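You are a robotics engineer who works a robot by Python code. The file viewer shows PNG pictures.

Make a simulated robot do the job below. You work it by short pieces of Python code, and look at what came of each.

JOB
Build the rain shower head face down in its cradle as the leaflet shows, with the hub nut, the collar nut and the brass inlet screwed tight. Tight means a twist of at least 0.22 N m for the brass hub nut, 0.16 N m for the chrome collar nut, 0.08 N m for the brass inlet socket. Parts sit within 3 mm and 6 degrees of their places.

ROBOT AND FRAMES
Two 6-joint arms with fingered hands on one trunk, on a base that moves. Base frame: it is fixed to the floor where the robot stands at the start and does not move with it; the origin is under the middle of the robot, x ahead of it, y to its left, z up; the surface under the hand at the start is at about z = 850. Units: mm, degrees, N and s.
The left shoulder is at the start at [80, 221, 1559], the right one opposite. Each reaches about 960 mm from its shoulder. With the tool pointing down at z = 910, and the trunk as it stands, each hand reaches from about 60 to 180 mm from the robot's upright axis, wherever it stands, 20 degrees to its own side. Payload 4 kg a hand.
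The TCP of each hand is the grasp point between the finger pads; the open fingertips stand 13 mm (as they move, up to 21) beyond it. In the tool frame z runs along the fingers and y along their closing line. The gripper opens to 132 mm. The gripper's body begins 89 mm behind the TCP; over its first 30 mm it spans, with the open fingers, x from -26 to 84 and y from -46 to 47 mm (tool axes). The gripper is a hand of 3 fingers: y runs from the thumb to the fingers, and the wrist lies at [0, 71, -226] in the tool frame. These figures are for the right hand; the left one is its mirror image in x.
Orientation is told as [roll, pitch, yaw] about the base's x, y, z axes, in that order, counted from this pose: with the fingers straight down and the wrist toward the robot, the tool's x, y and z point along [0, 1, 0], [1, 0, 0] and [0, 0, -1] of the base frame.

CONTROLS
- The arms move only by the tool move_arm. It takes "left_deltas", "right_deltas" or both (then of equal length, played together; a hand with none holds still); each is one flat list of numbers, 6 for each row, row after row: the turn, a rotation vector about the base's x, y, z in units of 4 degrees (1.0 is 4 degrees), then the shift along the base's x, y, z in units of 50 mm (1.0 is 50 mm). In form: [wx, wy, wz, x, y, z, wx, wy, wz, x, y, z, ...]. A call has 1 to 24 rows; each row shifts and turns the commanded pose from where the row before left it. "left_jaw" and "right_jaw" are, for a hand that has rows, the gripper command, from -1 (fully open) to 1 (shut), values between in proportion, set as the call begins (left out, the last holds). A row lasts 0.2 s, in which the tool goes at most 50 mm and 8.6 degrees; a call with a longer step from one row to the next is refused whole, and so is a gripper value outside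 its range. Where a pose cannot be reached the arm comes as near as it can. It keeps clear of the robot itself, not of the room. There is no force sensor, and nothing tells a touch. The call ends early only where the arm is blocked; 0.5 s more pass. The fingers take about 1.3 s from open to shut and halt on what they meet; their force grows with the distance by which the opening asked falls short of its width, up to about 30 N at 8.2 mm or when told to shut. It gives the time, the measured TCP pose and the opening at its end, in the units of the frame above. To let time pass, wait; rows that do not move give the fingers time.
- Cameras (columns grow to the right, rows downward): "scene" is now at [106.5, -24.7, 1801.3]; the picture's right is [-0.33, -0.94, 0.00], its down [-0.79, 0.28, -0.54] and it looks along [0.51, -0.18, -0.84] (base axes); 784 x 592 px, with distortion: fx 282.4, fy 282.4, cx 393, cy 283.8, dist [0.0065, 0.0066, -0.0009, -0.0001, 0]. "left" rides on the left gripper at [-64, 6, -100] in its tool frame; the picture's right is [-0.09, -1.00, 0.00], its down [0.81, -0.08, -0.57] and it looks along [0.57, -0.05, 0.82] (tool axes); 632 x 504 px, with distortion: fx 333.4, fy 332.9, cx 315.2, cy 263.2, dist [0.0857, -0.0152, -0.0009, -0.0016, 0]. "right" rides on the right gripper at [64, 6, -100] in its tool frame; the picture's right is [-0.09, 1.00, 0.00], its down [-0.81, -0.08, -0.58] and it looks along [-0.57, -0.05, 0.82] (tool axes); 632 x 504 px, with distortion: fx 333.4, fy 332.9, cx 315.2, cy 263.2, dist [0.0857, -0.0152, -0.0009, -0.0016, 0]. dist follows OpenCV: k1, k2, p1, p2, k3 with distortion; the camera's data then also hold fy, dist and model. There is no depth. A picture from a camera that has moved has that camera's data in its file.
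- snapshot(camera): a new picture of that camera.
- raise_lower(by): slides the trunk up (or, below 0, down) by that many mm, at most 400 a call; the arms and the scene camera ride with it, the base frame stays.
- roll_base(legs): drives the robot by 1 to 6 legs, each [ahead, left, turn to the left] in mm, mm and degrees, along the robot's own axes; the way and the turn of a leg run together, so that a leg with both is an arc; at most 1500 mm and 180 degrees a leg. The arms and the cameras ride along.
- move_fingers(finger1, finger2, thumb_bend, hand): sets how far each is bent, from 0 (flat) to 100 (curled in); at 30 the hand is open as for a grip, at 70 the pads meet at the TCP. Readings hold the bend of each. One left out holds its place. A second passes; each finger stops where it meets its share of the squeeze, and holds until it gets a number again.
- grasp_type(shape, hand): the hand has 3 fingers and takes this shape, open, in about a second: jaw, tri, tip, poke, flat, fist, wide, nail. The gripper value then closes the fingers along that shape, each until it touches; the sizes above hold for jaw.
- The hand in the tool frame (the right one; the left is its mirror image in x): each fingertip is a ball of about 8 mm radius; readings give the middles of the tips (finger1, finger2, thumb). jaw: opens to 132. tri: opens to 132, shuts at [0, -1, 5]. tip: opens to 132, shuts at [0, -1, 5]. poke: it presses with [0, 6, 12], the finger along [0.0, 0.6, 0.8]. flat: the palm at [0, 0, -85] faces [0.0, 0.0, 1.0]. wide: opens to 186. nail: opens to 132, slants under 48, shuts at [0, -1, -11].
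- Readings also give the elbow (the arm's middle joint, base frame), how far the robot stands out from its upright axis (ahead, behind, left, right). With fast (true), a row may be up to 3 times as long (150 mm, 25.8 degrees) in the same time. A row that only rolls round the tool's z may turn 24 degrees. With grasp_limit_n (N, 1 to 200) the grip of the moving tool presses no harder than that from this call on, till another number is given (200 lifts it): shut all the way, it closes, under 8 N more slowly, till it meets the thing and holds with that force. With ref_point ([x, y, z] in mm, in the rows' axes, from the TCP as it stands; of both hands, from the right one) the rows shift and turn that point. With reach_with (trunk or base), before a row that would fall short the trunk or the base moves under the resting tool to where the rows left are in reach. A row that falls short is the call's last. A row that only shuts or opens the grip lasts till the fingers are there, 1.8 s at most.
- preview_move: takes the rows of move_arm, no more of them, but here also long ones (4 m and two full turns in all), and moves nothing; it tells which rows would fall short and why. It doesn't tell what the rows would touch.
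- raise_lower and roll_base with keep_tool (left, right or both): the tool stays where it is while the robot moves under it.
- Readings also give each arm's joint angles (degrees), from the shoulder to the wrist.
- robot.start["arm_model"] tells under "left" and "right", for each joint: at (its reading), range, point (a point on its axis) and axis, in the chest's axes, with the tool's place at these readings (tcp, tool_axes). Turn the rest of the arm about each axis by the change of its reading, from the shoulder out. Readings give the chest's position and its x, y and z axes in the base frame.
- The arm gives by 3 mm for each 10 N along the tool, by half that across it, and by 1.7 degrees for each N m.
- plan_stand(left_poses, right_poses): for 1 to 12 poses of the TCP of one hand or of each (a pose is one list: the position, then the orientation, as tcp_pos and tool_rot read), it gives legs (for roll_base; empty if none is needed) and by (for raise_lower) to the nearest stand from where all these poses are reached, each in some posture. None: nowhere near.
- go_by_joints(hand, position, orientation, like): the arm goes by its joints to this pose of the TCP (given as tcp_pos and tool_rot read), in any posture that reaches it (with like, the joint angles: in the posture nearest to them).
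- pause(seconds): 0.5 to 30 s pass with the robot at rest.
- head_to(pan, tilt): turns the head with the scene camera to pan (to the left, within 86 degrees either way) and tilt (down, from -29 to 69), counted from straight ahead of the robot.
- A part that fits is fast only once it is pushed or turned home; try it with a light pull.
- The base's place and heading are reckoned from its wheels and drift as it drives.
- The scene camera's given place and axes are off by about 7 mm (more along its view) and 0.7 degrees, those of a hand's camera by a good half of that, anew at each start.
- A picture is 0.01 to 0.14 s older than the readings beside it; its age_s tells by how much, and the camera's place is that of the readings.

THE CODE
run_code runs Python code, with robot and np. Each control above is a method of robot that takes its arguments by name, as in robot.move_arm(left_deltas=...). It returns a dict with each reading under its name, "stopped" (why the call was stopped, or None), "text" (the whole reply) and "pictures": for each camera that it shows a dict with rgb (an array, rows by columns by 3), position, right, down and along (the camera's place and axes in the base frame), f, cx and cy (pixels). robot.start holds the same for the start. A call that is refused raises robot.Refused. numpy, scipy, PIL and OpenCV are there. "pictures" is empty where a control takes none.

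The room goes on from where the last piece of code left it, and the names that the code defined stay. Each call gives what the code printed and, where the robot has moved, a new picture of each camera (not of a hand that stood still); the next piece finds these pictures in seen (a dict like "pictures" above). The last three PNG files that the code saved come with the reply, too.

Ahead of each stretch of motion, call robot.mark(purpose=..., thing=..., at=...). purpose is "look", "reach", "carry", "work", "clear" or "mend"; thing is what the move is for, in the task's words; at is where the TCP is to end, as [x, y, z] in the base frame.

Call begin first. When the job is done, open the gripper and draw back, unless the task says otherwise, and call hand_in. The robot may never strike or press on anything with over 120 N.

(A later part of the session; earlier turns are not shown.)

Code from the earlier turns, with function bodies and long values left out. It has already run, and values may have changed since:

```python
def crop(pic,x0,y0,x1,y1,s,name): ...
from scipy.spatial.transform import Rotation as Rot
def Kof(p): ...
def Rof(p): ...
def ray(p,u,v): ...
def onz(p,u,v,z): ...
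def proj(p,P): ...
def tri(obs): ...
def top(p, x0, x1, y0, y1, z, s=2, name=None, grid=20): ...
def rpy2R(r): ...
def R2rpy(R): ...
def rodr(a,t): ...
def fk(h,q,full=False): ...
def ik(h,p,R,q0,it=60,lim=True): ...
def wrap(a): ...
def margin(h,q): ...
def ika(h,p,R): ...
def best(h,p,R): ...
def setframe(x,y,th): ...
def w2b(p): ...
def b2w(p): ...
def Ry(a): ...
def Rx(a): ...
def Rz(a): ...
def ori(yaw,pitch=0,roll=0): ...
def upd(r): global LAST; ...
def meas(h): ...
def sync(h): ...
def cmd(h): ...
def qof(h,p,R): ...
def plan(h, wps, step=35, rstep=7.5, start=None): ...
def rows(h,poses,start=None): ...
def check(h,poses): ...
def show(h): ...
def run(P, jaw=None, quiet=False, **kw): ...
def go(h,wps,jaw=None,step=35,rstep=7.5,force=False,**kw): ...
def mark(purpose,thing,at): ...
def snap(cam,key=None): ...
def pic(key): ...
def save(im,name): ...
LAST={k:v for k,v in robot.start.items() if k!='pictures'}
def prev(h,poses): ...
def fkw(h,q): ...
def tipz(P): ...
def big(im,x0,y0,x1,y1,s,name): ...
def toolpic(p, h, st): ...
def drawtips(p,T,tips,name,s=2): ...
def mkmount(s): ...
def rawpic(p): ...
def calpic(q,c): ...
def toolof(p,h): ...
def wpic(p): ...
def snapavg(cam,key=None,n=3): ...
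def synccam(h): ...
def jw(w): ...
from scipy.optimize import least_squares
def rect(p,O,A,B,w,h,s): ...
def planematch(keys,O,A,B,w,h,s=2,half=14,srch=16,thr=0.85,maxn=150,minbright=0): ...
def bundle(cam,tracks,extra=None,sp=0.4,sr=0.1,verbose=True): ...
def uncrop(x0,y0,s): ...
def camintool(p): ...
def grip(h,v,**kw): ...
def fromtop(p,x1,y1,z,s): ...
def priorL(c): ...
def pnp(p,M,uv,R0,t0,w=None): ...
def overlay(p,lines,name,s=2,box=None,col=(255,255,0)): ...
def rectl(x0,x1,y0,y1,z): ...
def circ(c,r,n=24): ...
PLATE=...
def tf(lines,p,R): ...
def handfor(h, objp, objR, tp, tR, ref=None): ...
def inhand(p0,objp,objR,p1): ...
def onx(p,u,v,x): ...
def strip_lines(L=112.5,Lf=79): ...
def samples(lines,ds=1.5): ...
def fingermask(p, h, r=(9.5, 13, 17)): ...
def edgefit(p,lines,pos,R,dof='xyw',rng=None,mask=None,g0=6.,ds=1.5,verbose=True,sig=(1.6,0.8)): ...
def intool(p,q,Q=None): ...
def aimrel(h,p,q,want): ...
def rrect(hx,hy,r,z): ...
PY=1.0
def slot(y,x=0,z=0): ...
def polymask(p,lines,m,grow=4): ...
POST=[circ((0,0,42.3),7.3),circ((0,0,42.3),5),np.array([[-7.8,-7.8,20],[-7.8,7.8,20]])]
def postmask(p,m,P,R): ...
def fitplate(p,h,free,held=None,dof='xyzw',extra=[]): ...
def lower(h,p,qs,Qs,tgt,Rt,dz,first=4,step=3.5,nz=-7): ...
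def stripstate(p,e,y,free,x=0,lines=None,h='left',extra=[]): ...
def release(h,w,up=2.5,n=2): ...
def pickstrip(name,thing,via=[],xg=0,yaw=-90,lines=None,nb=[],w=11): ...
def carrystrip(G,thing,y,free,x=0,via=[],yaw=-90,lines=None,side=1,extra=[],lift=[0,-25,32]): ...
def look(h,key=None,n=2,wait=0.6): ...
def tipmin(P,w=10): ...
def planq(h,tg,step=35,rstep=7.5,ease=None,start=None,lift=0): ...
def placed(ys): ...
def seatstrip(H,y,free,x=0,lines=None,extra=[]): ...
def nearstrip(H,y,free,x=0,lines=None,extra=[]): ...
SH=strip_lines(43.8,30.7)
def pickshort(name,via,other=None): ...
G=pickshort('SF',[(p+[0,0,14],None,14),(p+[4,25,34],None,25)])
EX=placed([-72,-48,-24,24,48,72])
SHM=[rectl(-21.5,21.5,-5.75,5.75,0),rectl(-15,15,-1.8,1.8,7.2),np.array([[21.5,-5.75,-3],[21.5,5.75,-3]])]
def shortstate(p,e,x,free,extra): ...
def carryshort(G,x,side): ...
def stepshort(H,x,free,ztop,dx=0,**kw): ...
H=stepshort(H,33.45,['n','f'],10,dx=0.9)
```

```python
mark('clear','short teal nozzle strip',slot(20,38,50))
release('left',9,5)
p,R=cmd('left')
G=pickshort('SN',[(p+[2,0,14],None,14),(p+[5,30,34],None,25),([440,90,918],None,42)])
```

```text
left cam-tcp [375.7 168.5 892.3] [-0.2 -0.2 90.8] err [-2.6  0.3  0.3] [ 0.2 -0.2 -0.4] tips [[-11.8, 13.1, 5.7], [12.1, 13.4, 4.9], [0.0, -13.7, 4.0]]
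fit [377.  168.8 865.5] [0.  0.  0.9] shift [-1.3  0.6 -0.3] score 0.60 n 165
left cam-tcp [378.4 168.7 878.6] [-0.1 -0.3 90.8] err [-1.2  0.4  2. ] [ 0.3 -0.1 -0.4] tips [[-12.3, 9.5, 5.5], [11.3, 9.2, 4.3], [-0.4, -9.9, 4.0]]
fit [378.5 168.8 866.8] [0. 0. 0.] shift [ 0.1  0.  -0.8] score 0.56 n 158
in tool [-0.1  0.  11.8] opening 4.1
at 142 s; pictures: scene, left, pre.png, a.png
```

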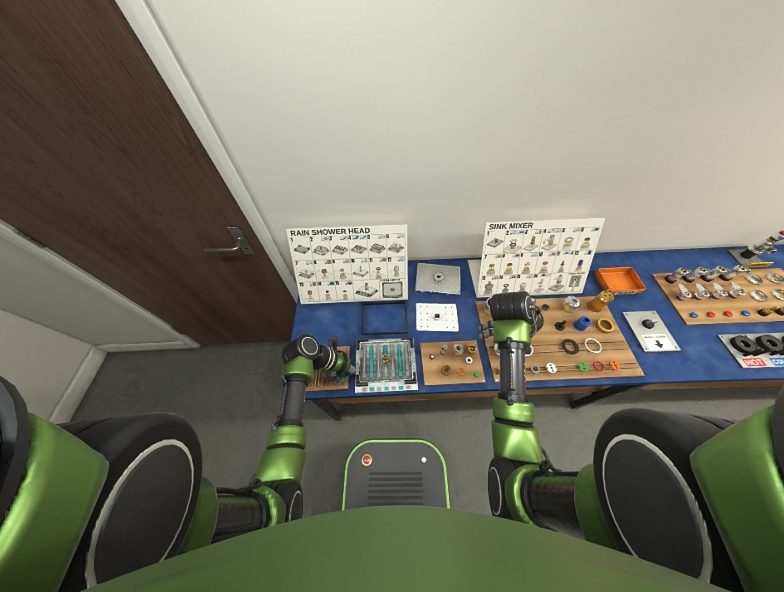

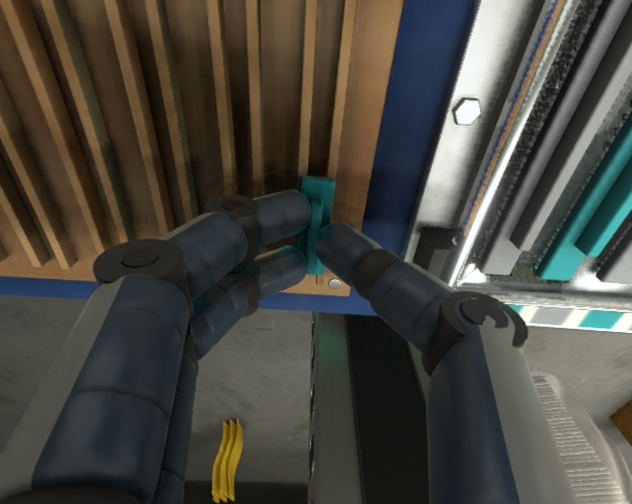

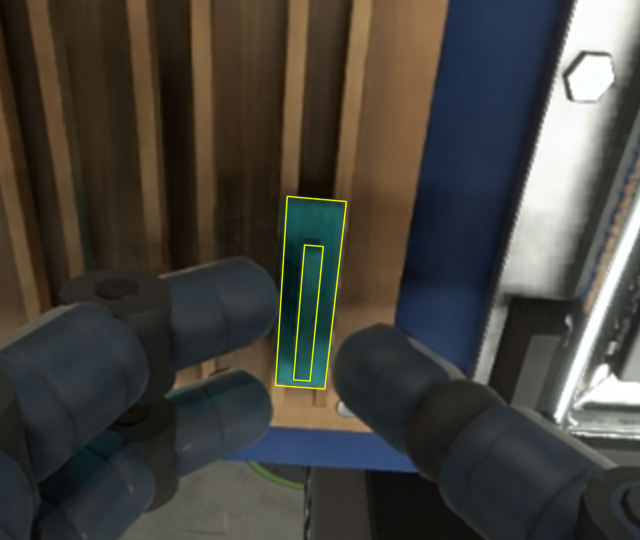

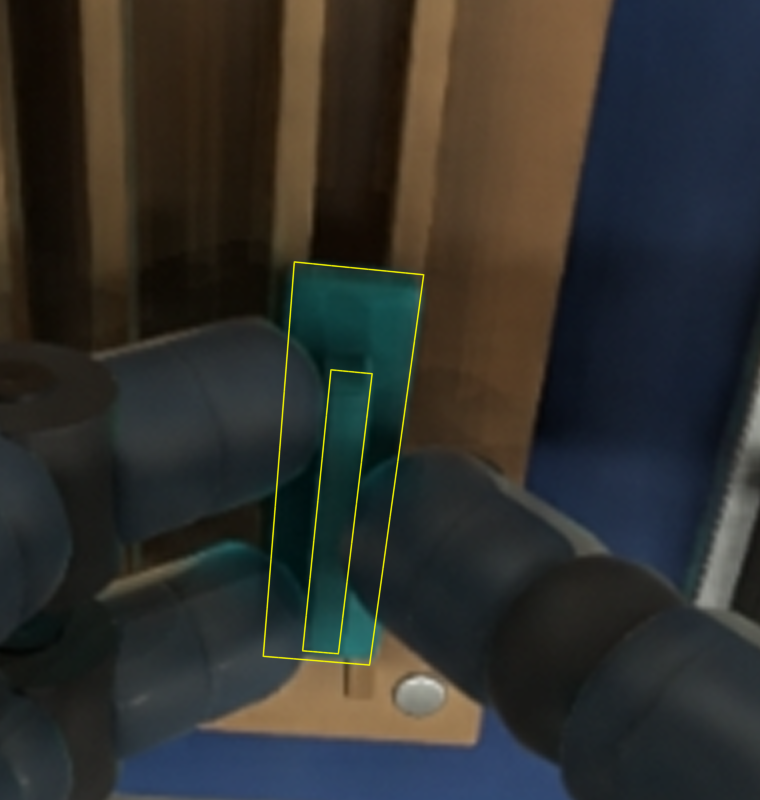

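```python
PP=np.array([424.6,22.4,868.2]);PY=1.15;RP=Rz(PY)
EX=placed([-72,-48,-24,24,48,72])+[np.array(L)+[33.45,0,3.3] for L in SH]
def shortstate(p,e,x,free,extra):
    m=postmask(p,fingermask(p,'left',(8.5,12,17)),PP,RP)
    qs,Qs=edgefit(p,SHM,*e,'xyw',dict(x=0.6,y=1.2,w=2),m,ds=0.7,verbose=False)
    pl,Rl=fitplate(p,'left',free,tf(SHM[:2],qs,Qs),extra=extra)
    tgt=pl+Rl@[x,0,0]
    print('in tool',intool(p,qs).round(1),'body - slot',(qs-tgt).round(2),'rpy diff',Rot.from_matrix(Qs@Rl.T).as_euler('xyz',degrees=True).round(1))
    overlay(p,tf(SHM,qs,Qs)+tf(PLATE,pl,Rl),'a.png',3,(170,20,480,330))
    return p,qs,Qs,tgt,Rl
G=(G[0],G[1]+G[0]['tool'][1]@[-1.0,0,0],G[2])
H=carryshort(G,-33.45,-1)
big(H[0]['rgb'],230,130,420,290,5,'b.png')
```

```text
left cam-tcp [386.9  20.5 899.8] [-0.  -0.3 90.8] err [-2.5 -1.2  1.3] [ 0.3 -0.  -0.4] tips [[-11.3, 8.1, 4.4], [12.1, 7.5, 4.4], [-0.1, -9.8, 2.3]]
fit [424.4  22.6 869.3] [0.  0.  1.2] shift [-0.2  0.2  1.1  0. ] score 0.64 n 1294
in tool [ 0.5  0.1 11.8] body - slot [-4.55 -1.28 18.74] rpy diff [-3.  -0.1 -1.9]
at 146 s; pictures: scene, left, a.png, b.png
```

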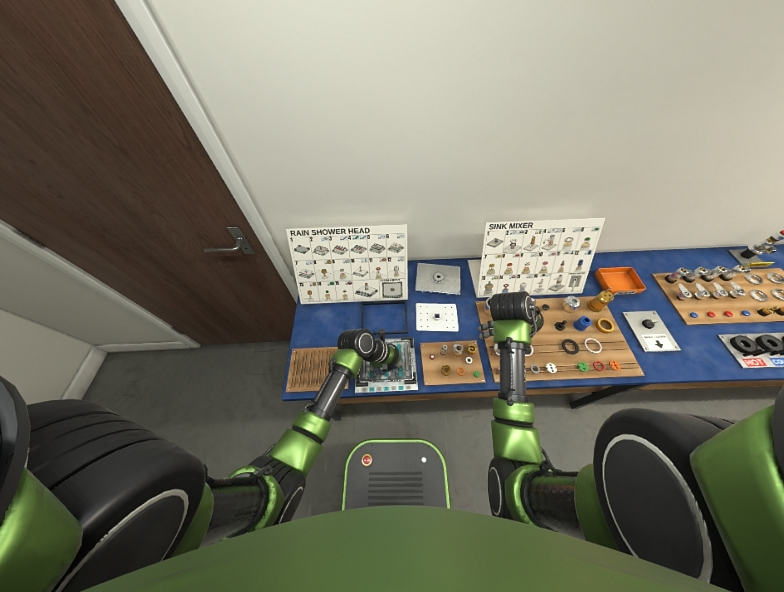

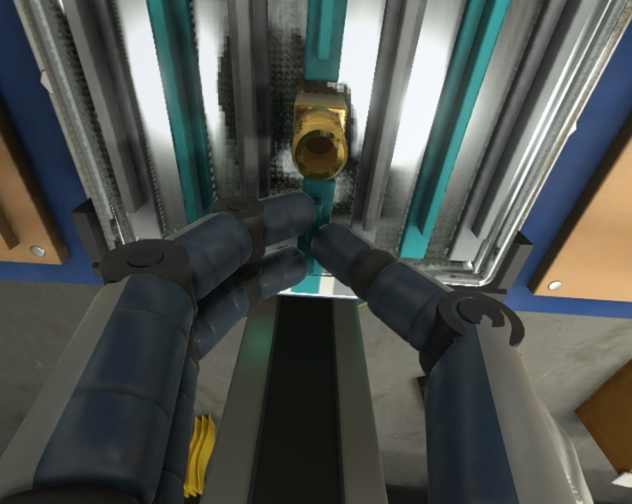

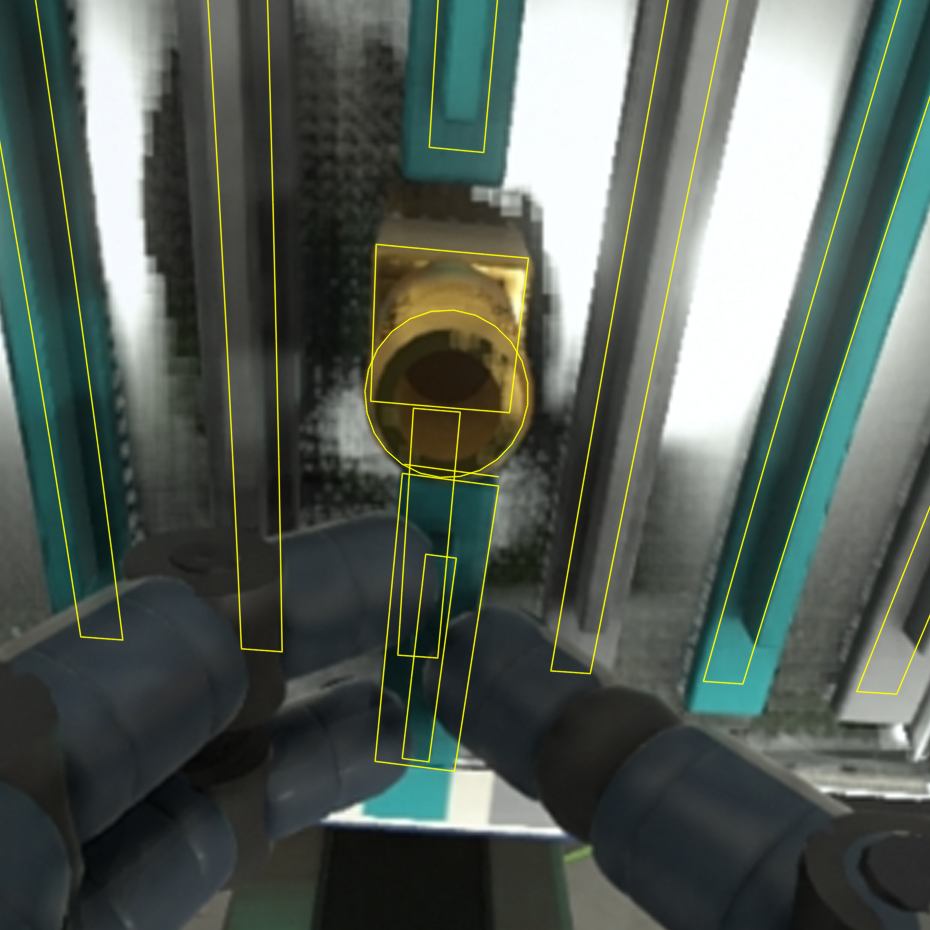

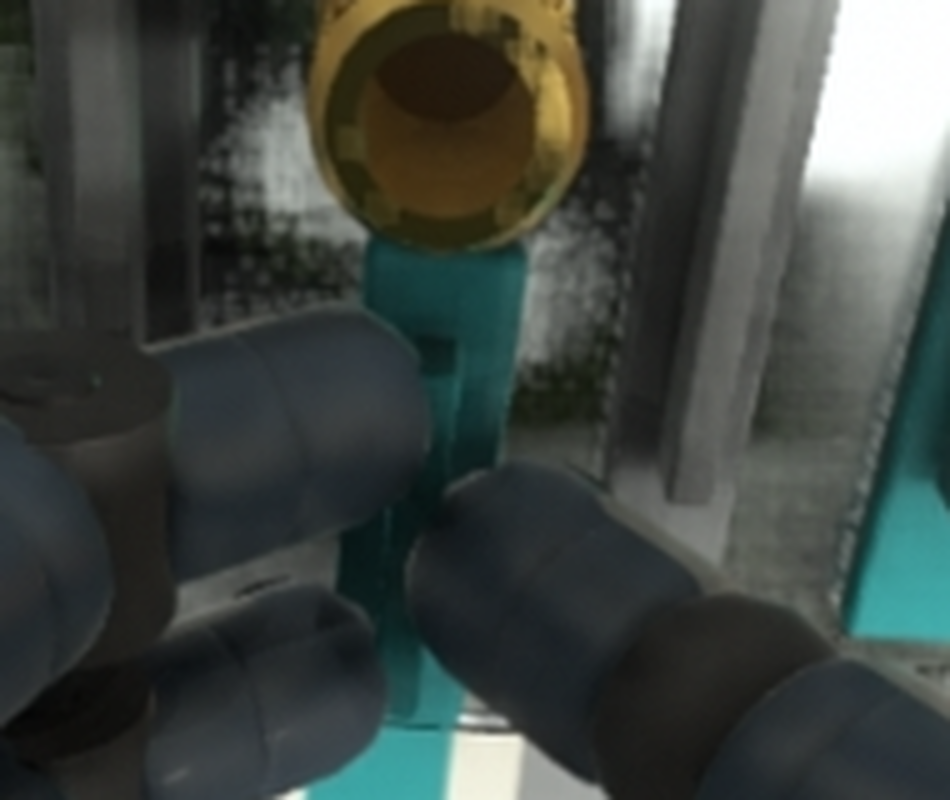

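```python
H=stepshort(H,-33.45,[],10,dx=-0.4)
```

```text
left t 147.4 tcp [391.2  22.6 893.7] rpy [ 0.1 -0.3 92.9] err [-2.3 -0.6  3.9] [ 0.3  0.1 -0.2] w 2.7 bend [70.0, 70.0, 69.0] stop None
left cam-tcp [391.8  22.1 892.2] [-0.  -0.3 92.8] err [-1.7 -1.2  2.4] [ 0.3  0.  -0.2] tips [[-11.3, 8.1, 4.4], [12.1, 7.5, 4.4], [-0.1, -9.8, 2.3]]
fit [425.6  23.  869.7] [0.  0.  1.3] shift [1.  0.6 1.5 0.1] score 0.63 n 1266
in tool [ 0.1  0.1 11.8] body - slot [-0.41 -0.03 10.64] rpy diff [-3.  -0.  -0.2]
at 148 s; pictures: scene, left, a.png
```

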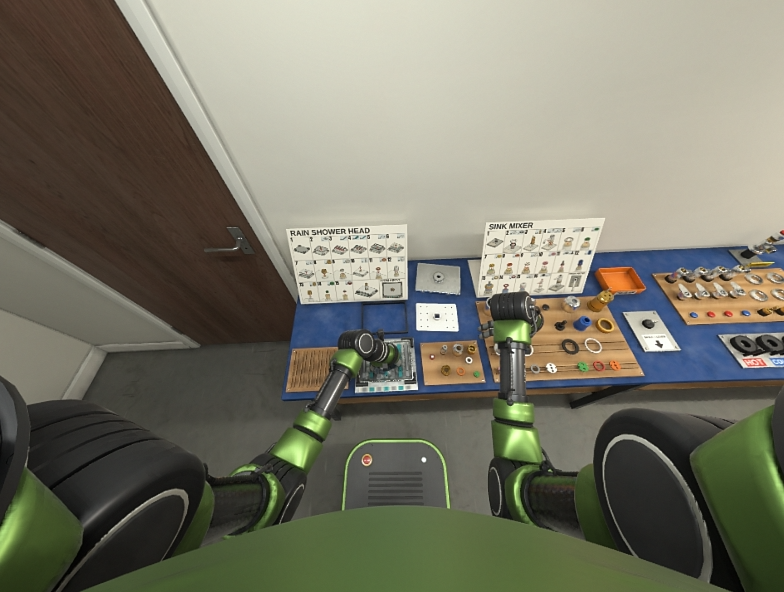

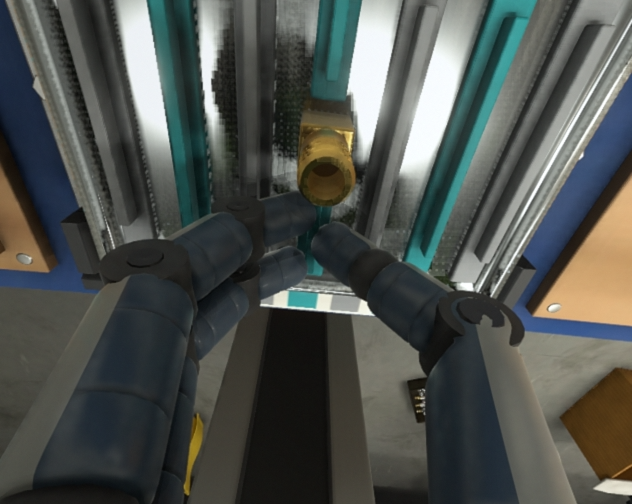

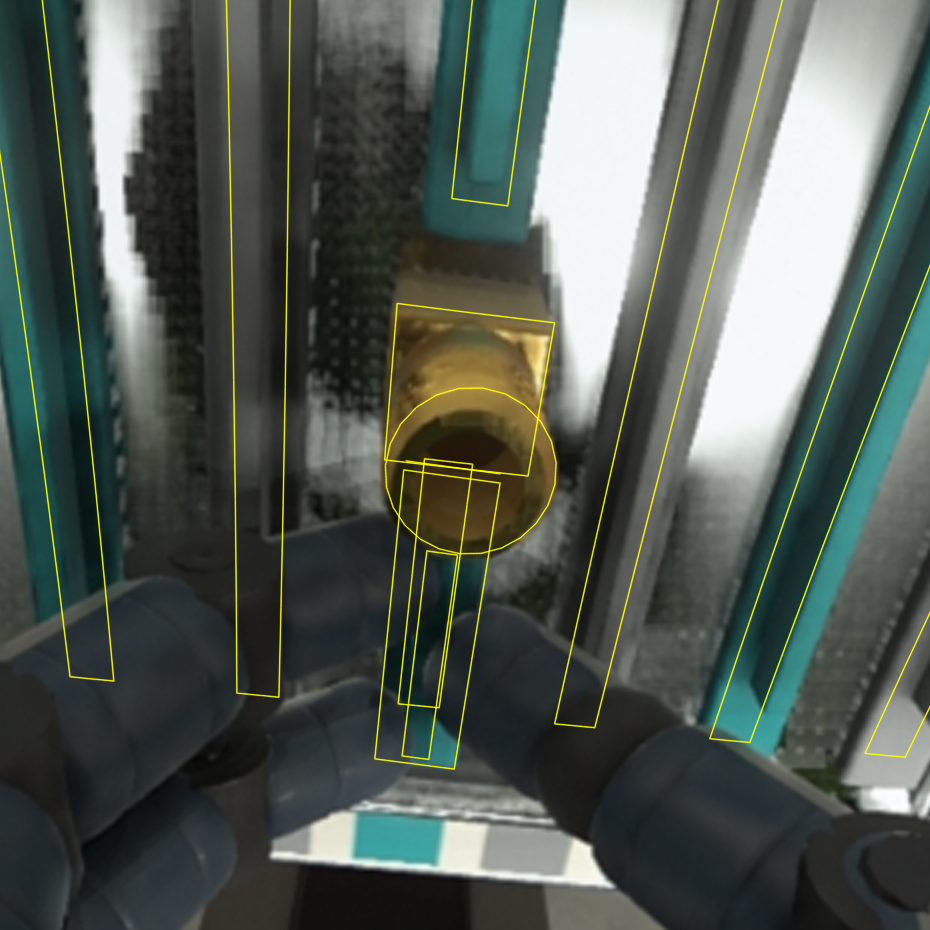

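```python
Z=stepshort(H,-33.45,[],1.6,dx=-0.1)
```

```text
left t 149.0 tcp [393.3  23.4 888.5] rpy [-0.1 -0.2 92.9] err [-0.5 -0.2  7.8] [ 0.2 -0.1 -0.4] w 3.4 bend [71.0, 70.0, 69.0] stop None
left cam-tcp [392.2  23.3 887.3] [-0.2 -0.2 92.9] err [-1.6 -0.4  6.6] [ 0.2 -0.2 -0.4] tips [[-11.3, 8.1, 4.4], [11.6, 8.6, 3.8], [0.4, -8.4, 2.5]]
fit [425.4  23.3 869.3] [0. 0. 1.] shift [ 0.8  0.9  1.1 -0.1] score 0.63 n 1241
in tool [-0.5  0.2 11.8] body - slot [0.86 0.89 6.18] rpy diff [-3.1 -0.3  0.4]
at 150 s; pictures: scene, left, a.png
```

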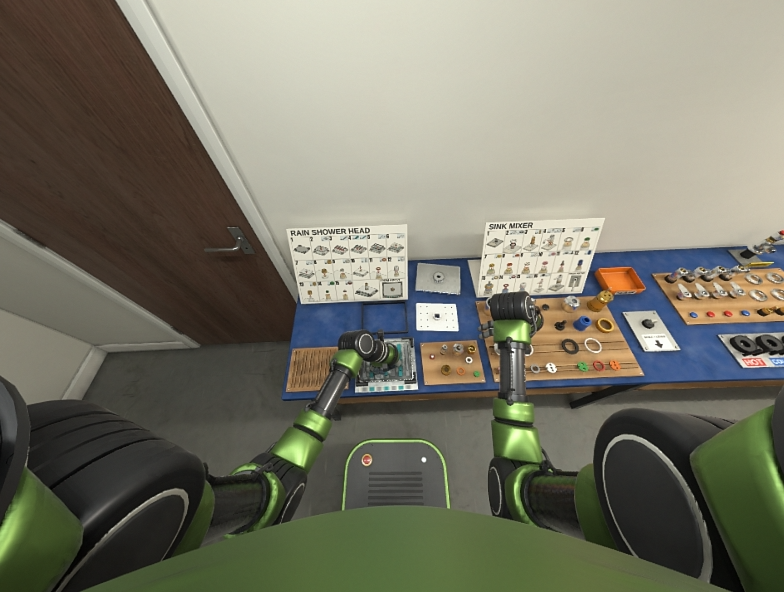

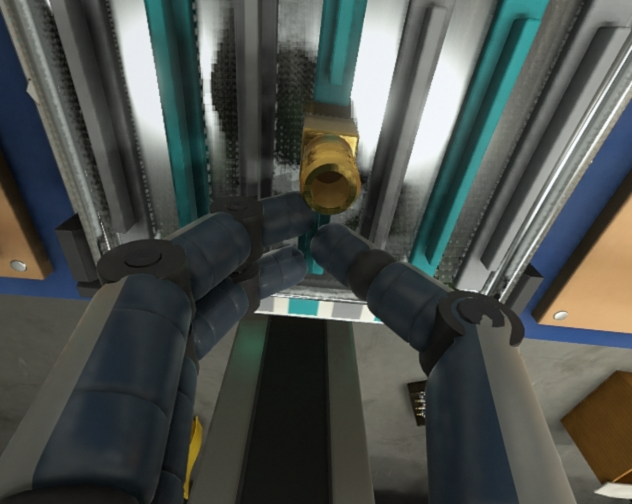

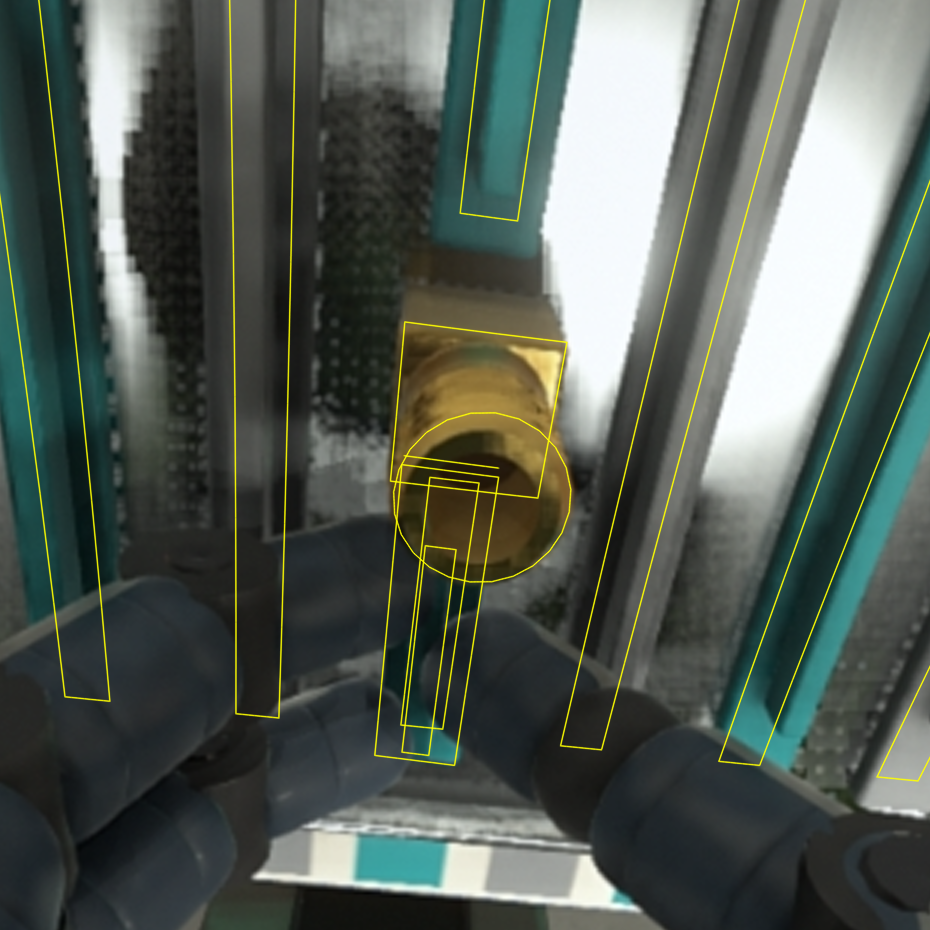

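```python
mark('mend','short teal nozzle strip',slot(0,-33.45,15))
p,R=cmd('left');go('left',[(p+[0,0,8],None,4),(p+[-1.2,-0.7,8],None,2)])
Lq=look('left','Lnear')
H=shortstate(Lq,inhand(H[0],H[1],H[2],Lq),-33.45,[],EX)
pl=H[3]+H[4]@[33.45,0,0]
overlay(Lq,tf(SHM,H[1],H[2])+tf(EX,pl,H[4]),'a.png',4,(190,50,470,320))
```

```text
left t 150.6 tcp [389.4  21.1 891.9] rpy [ 0.  -0.3 92.9] err [-3.3 -1.8  3.2] [ 0.3  0.  -0.4] w 2.6 bend [70.0, 70.0, 69.0] stop None
left cam-tcp [390.3  21.2 891.2] [ 0.  -0.2 92.9] err [-2.3 -1.7  2.5] [ 0.2  0.  -0.5] tips [[-11.3, 8.1, 4.4], [12.3, 7.9, 5.6], [0.4, -8.4, 2.5]]
fit [425.3  22.6 870. ] [0.  0.  1.4] shift [0.7 0.2 1.8 0.3] score 0.63 n 1259
in tool [-0.3  0.2 11.8] body - slot [-1.2  -0.38  9.38] rpy diff [-3.1 -0.   0. ]
at 151 s; pictures: scene, left, a.png
```

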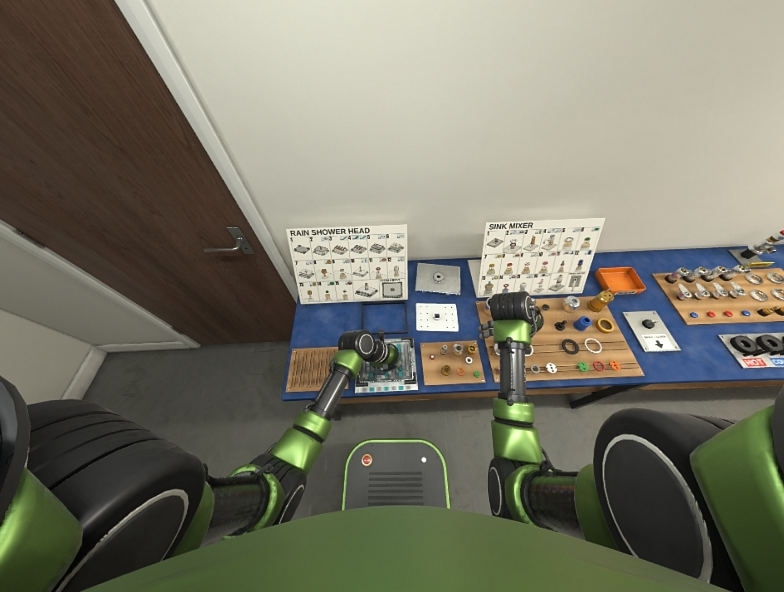

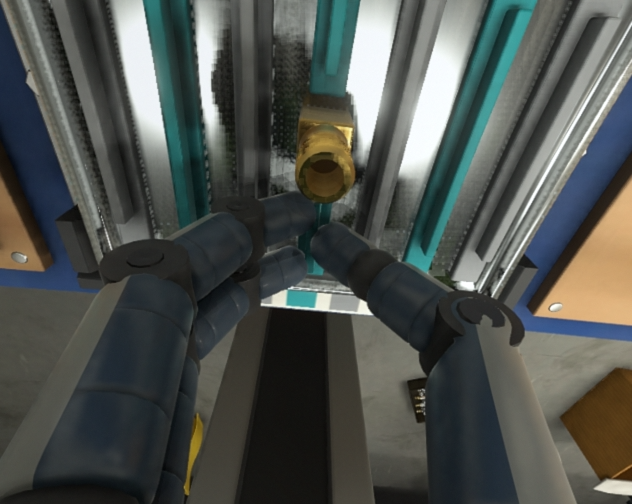

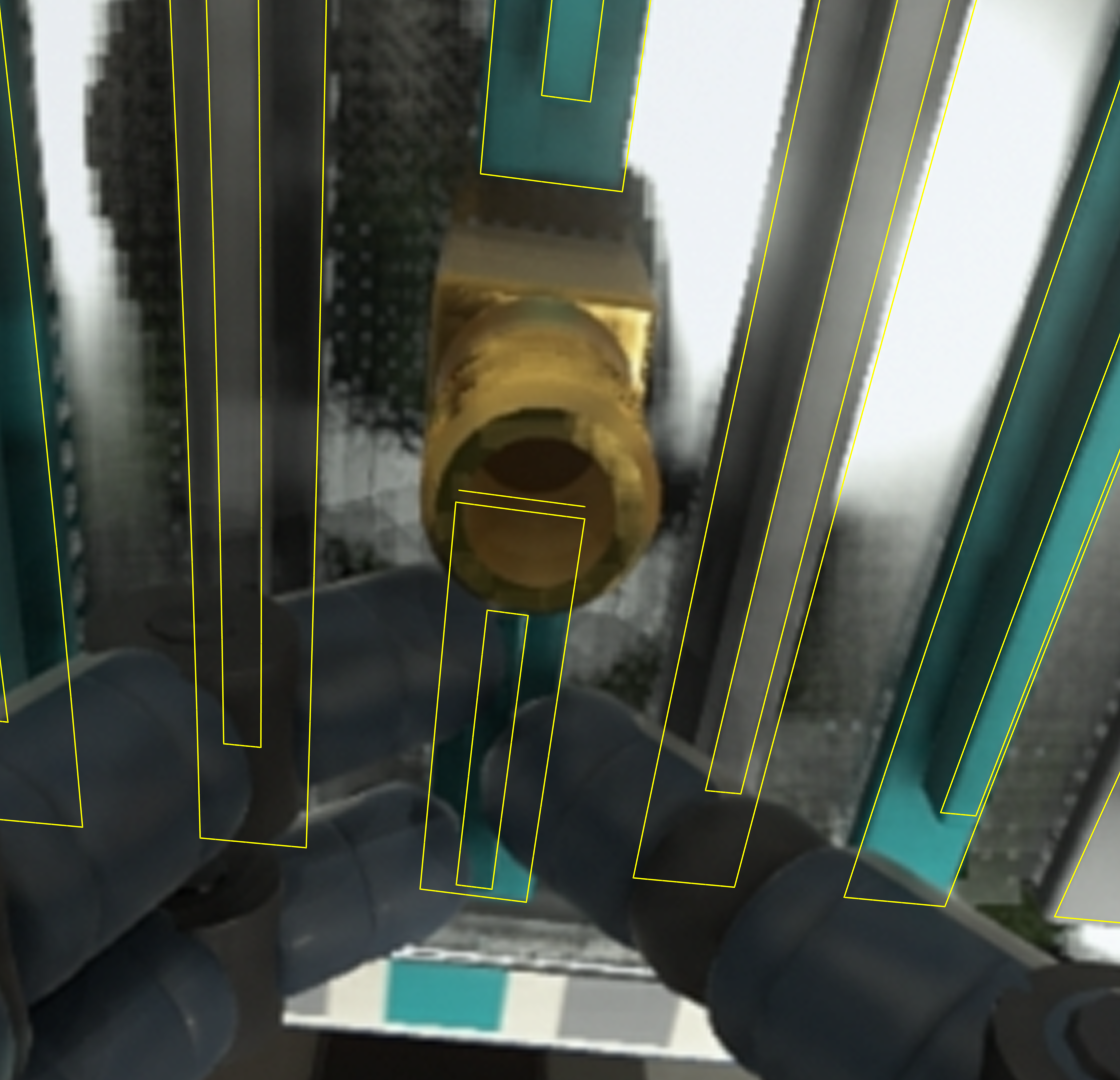

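```python
p,R=cmd('left');R=Rz(-2.7)@R
go('left',[(p+[0.4,0.4,-1],R,2),(p+[0.4,0.4,-8],None,3.5)])
Lq=look('left','Lnear')
Z=shortstate(Lq,(inhand(H[0],H[1],H[2],Lq)[0],RP@Rx(-3)),-33.45,[],EX)
pl=Z[3]+Z[4]@[33.45,0,0]
overlay(Lq,tf(EX+[np.array(L)+[-33.45,0,3.3] for L in SH],pl,Z[4]),'a.png',4,(190,80,470,320))
```

```text
left t 152.0 tcp [390.3  22.8 885.1] rpy [ 0.1 -0.3 90.6] err [-2.8 -0.5  4.4] [ 0.3  0.1 -0. ] w 2.4 bend [70.0, 70.0, 69.0] stop None
left cam-tcp [391.3  23.5 883.2] [ 0.  -0.4 90.6] err [-1.8  0.1  2.5] [ 0.4  0.1 -0. ] tips [[-11.3, 8.1, 4.4], [12.3, 7.9, 5.6], [-0.1, -9.3, 2.8]]
fit [425.4  24.2 869. ] [0.  0.  1.2] shift [0.8 1.8 0.8 0. ] score 0.63 n 1196
in tool [ 0.3  0.2 11.8] body - slot [-1.    0.22  2.38] rpy diff [-3.  -0.1 -0.8]
at 153 s; pictures: scene, left, a.png
```

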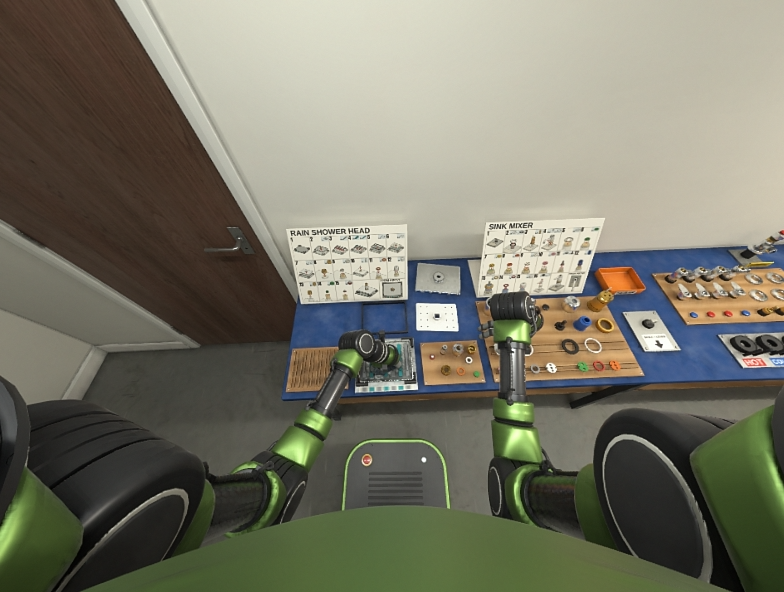

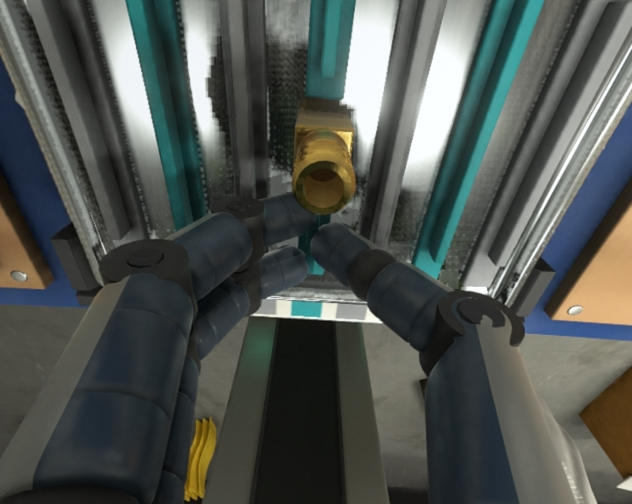

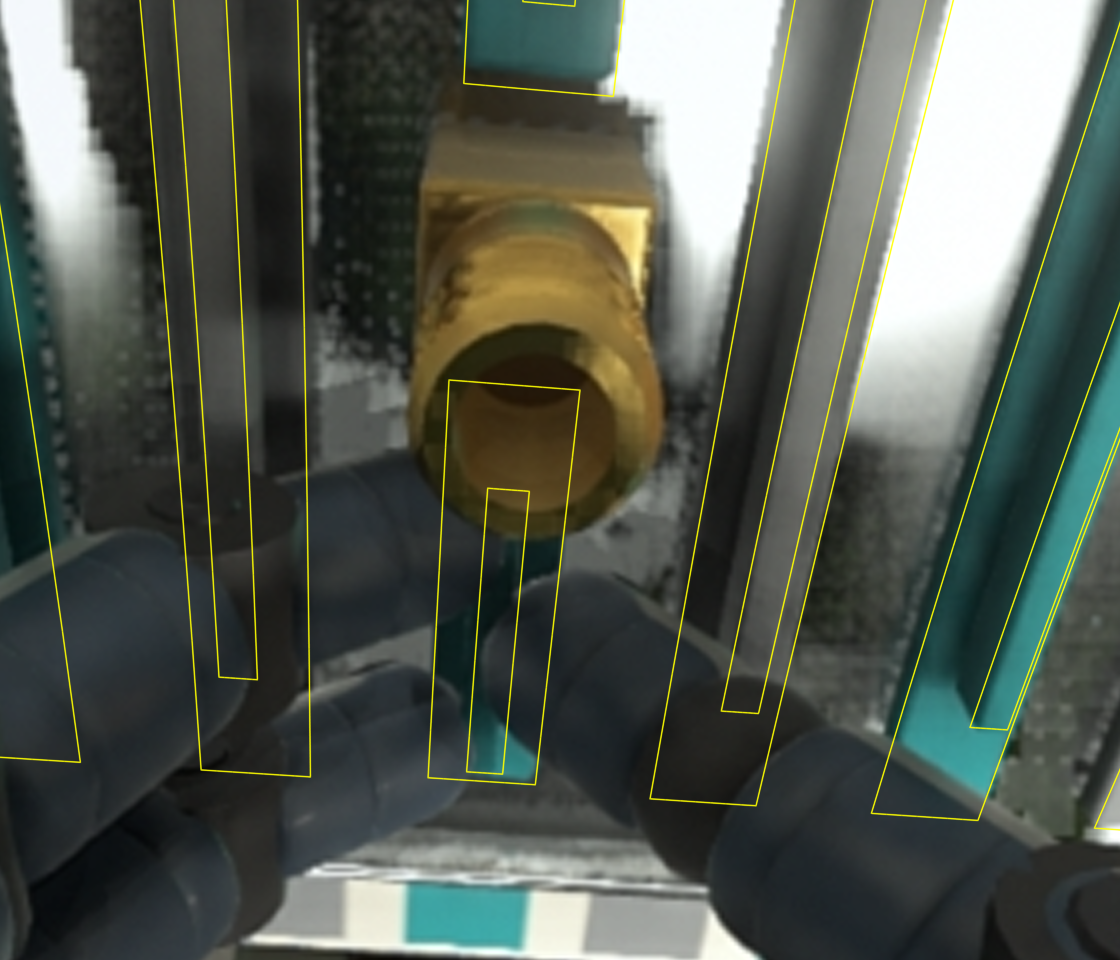

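```python
mark('clear','short teal nozzle strip',[455,40,965])
release('left',9,5)
p,R=cmd('left')
go('left',[(p+[-2,0,14],None,14),(p+[-2,0,45],None,25),([455,30,975],ori(91),30)],quiet=True)
L20=look('left','L20',3)
ALL=placed([-72,-48,-24,24,48,72])+[np.array(L)+[s*33.45,0,3.3] for L in SH for s in (1,-1)]
pl,Rl=edgefit(L20,ALL+POST,PP,RP,'xyzw',dict(x=2.4,y=2.4,z=2),fingermask(L20,'left'))
overlay(L20,tf(ALL,pl,Rl),'a.png',3,(120,20,530,300))
```

```text
left cam-tcp [454.1  28.5 979.2] [ 0.1 -0.3 90.6] err [-0.9 -1.5  4.2] [ 0.3  0.1 -0.4] tips [[-12.3, 12.2, 4.6], [12.6, 11.8, 5.1], [-0.4, -12.3, 3.5]]
fit [423.8  22.9 869.4] [0.  0.  1.7] shift [-0.8  0.5  1.2  0.5] score 0.73 n 1228
at 156 s; pictures: scene, left, a.png
```

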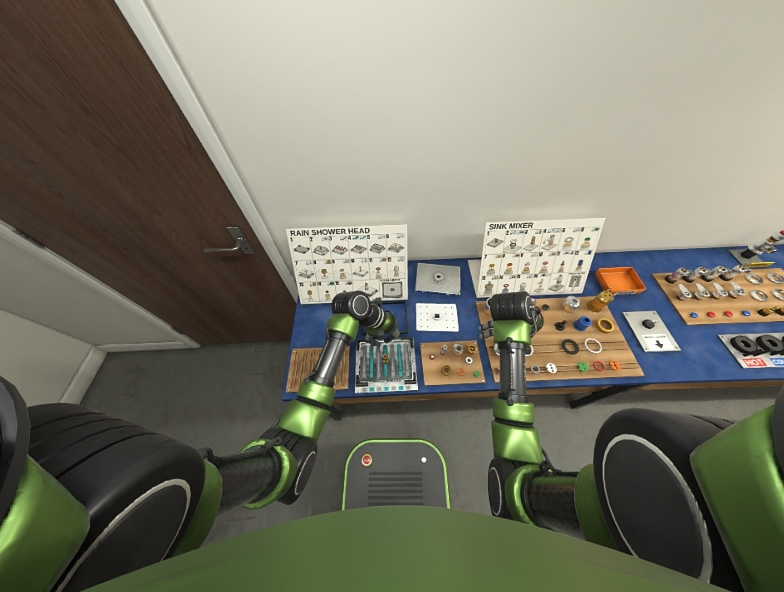

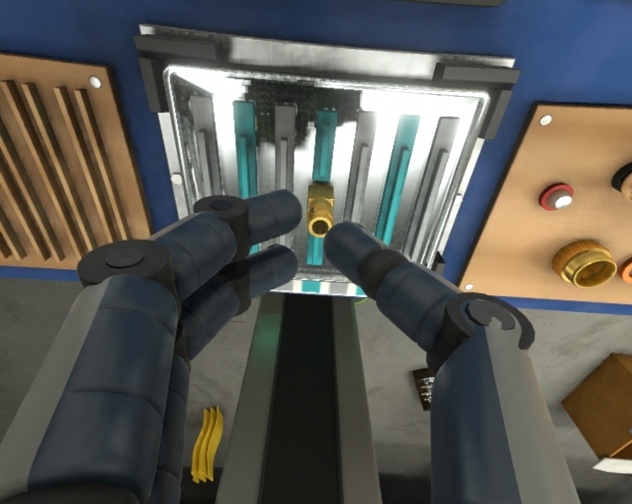

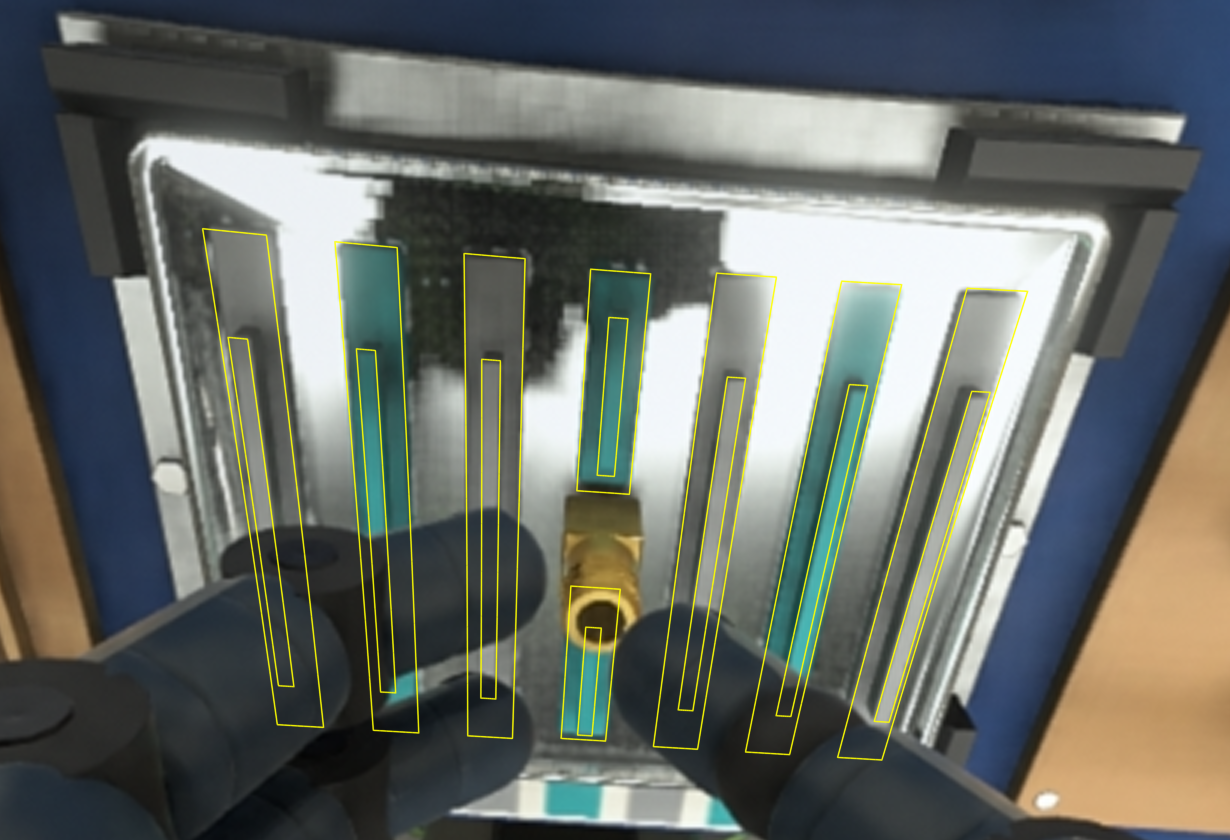

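```python
L3=pic('L3');L10=pic('L10')
big(L3['rgb'],110,245,310,375,6,'a.png');big(L10['rgb'],160,295,420,430,5,'b.png')
```

```text
at 156 s; pictures: a.png, b.png
```

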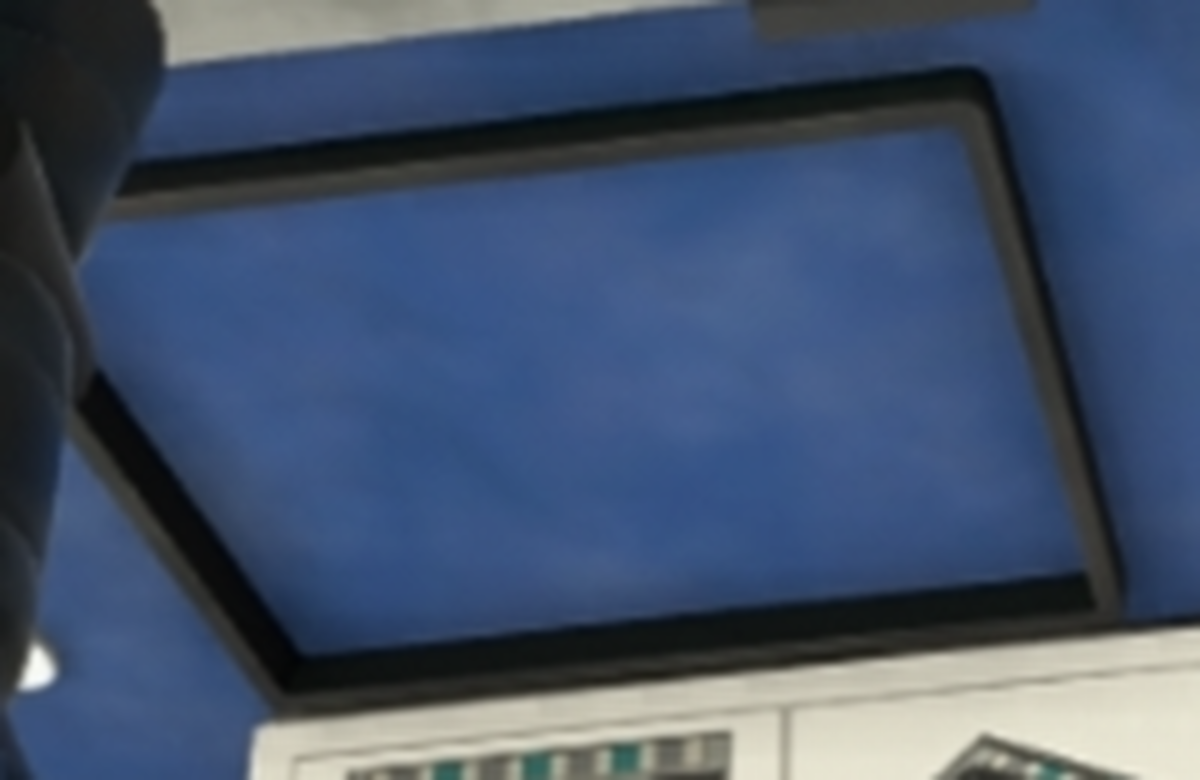

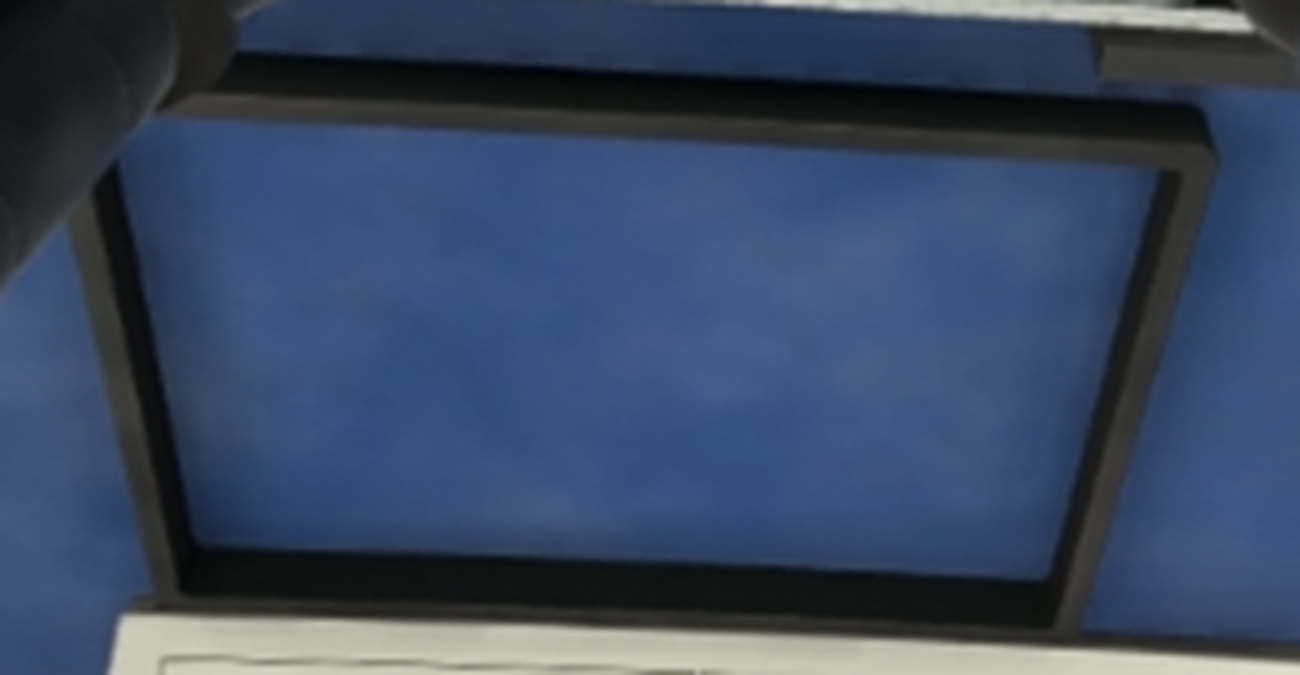

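```python
a=uncrop(110,245,6);b=uncrop(160,295,5)
def line_res(p,uv,A,B):
    # distance in px of a picked point from the picture of the line A-B
    D=proj(p,np.linspace(A,B,60));d=np.linalg.norm(D-uv,axis=1);i=min(max(d.argmin(),1),58);t=D[i+1]-D[i-1];t/=np.linalg.norm(t)
    return (uv[0]-D[i][0])*t[1]-(uv[1]-D[i][1])*t[0]
def f(x):
    cx,cy,w,hx,hy,t,z0,H=x[:8];R=Rz(w);c=np.array([cx,cy,z0]);T=lambda *v:c+R@np.array(v)
    r=[]
    for p,uv,P in [(L3,a(960,124),T(-hx+t,hy-t,H)),(L3,a(1098,607),T(hx-t,hy-t,H)),(L3,a(300,657),T(hx-t,-hy+t,0)),(L3,a(286,692),T(hx-t,-hy+t,H)),
                   (L10,b(1183,171),T(-hx+t,hy-t,H)),(L10,b(1047,581),T(hx-t,hy-t,0)),(L10,b(197,547),T(hx-t,-hy+t,0)),(L10,b(180,595),T(hx-t,-hy+t,H)),(L10,b(1055,628),T(hx-t,hy-t,H))]:
        r+=list(proj(p,P)-uv)
    for p,uv,A,B in [(L3,a(500,121),(-hx,-hy,0),(-hx,hy,0)),(L3,a(500,155),(-hx,-hy,H),(-hx,hy,H)),(L3,a(500,180),(-hx+t,-hy,H),(-hx+t,hy,H)),(L3,a(1050,320),(-hx,hy,0),(hx,hy,0)),(L3,a(165,555),(-hx,-hy,H),(hx,-hy,H)),
                     (L10,b(700,75),(-hx,-hy,0),(-hx,hy,0)),(L10,b(700,115),(-hx,-hy,H),(-hx,hy,H)),(L10,b(700,143),(-hx+t,-hy,H),(-hx+t,hy,H)),(L10,b(1150,400),(-hx,hy,H),(hx,hy,H)),(L10,b(108,400),(-hx,-hy,H),(hx,-hy,H))]:
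        r.append(line_res(p,uv,T(*A),T(*B)))
    r.append((z0-851.5)/1.5)
    return np.array(r)
s=least_squares(f,[590,26,1.5,63,84,5,851,12]);print(s.x.round(1),np.abs(s.fun).max().round(1))
ch=np.array(LAST['chest position']);print(b2w(ch))
for dz in (0,-60,-120,-200,-260):
    for nm,h,p,yaw in [('seal','right',[590,26,864],180),('seal','right',[590,26,864],170),('cradle','right',[425,22,930],180),('white','right',[587,-180,880],180),('white','right',[587,-180,880],90),('cover','right',[762,-205,880],180),('cover','right',[762,-205,880],140),('cradle','right',[425,22,950],150)]:
        q=qof(h,np.array(p)-[0,0,dz],ori(yaw));print(dz,nm,yaw,None if q is None else (int(margin(h,q)),q.round().astype(int).tolist()))
```

```text
[598.8  23.7   0.9  66.4  86.5   5.  848.5   8.5] 2.0
[4.57236306e+00 1.03125945e+00 1.58190000e+03]
0 seal 180 (31, [-30, 30, 33, -36, -32, -126])
0 seal 170 (26, [-32, 33, 28, -44, -37, -110])
0 cradle 180 (41, [-42, -1, 89, -29, -59, -130])
0 white 180 (0, [-7, 13, 63, -6, -36, -171])
0 white 90 (30, [-14, 32, 33, -40, -78, -65])
0 cover 180 None
0 cover 140 None
0 cradle 150 (34, [-45, 3, 87, -39, -80, -103])
-60 seal 180 (33, [-30, 23, 56, -26, -46, -138])
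-60 seal 170 (46, [-32, 24, 54, -32, -50, -125])
-60 cradle 180 (36, [-42, -2, 99, -27, -68, -136])
-60 white 180 (0, [-7, 10, 77, -5, -47, -173])
-60 white 90 (24, [-14, 25, 55, -39, -91, -75])
-60 cover 180 None
-60 cover 140 None
-60 cradle 150 (27, [-45, 3, 97, -38, -88, -109])
-120 seal 180 (27, [-30, 21, 70, -22, -56, -144])
-120 seal 170 (39, [-32, 22, 68, -28, -60, -132])
-120 cradle 180 (31, [-42, -1, 108, -26, -77, -140])
-120 white 180 (-1, [-7, 10, 88, -4, -58, -174])
-120 white 90 (15, [-14, 23, 69, -40, -99, -82])
-120 cover 180 (-5, [-3, 46, 29, -2, -35, -177])
-120 cover 140 None
-120 cradle 150 (19, [-45, 5, 106, -38, -96, -115])
-200 seal 180 (22, [-30, 21, 83, -20, -69, -150])
-200 seal 170 (33, [-32, 22, 81, -26, -72, -139])
-200 cradle 180 (25, [-42, 3, 118, -25, -89, -146])
-200 white 180 (-2, [-7, 11, 99, -4, -71, -175])
-200 white 90 (5, [-14, 24, 81, -42, -109, -90])
-200 cover 180 (-6, [-3, 41, 52, -1, -53, -178])
-200 cover 140 (41, [-7, 46, 43, -31, -62, -126])
-200 cradle 150 (9, [-45, 9, 115, -40, -106, -124])
-260 seal 180 (19, [-30, 23, 90, -19, -77, -153])
-260 seal 170 (29, [-32, 24, 89, -25, -81, -143])
-260 cradle 180 (16, [-42, 8, 123, -25, -98, -150])
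-260 white 180 (-3, [-7, 14, 106, -3, -80, -175])
-260 white 90 (0, [-14, 26, 88, -44, -116, -97])
-260 cover 180 (-6, [-3, 41, 62, -1, -63, -178])
-260 cover 140 (39, [-7, 45, 54, -29, -72, -132])
-260 cradle 150 (1, [-45, 14, 119, -42, -113, -131])
at 156 s; pictures: none, as the robot has not moved
```

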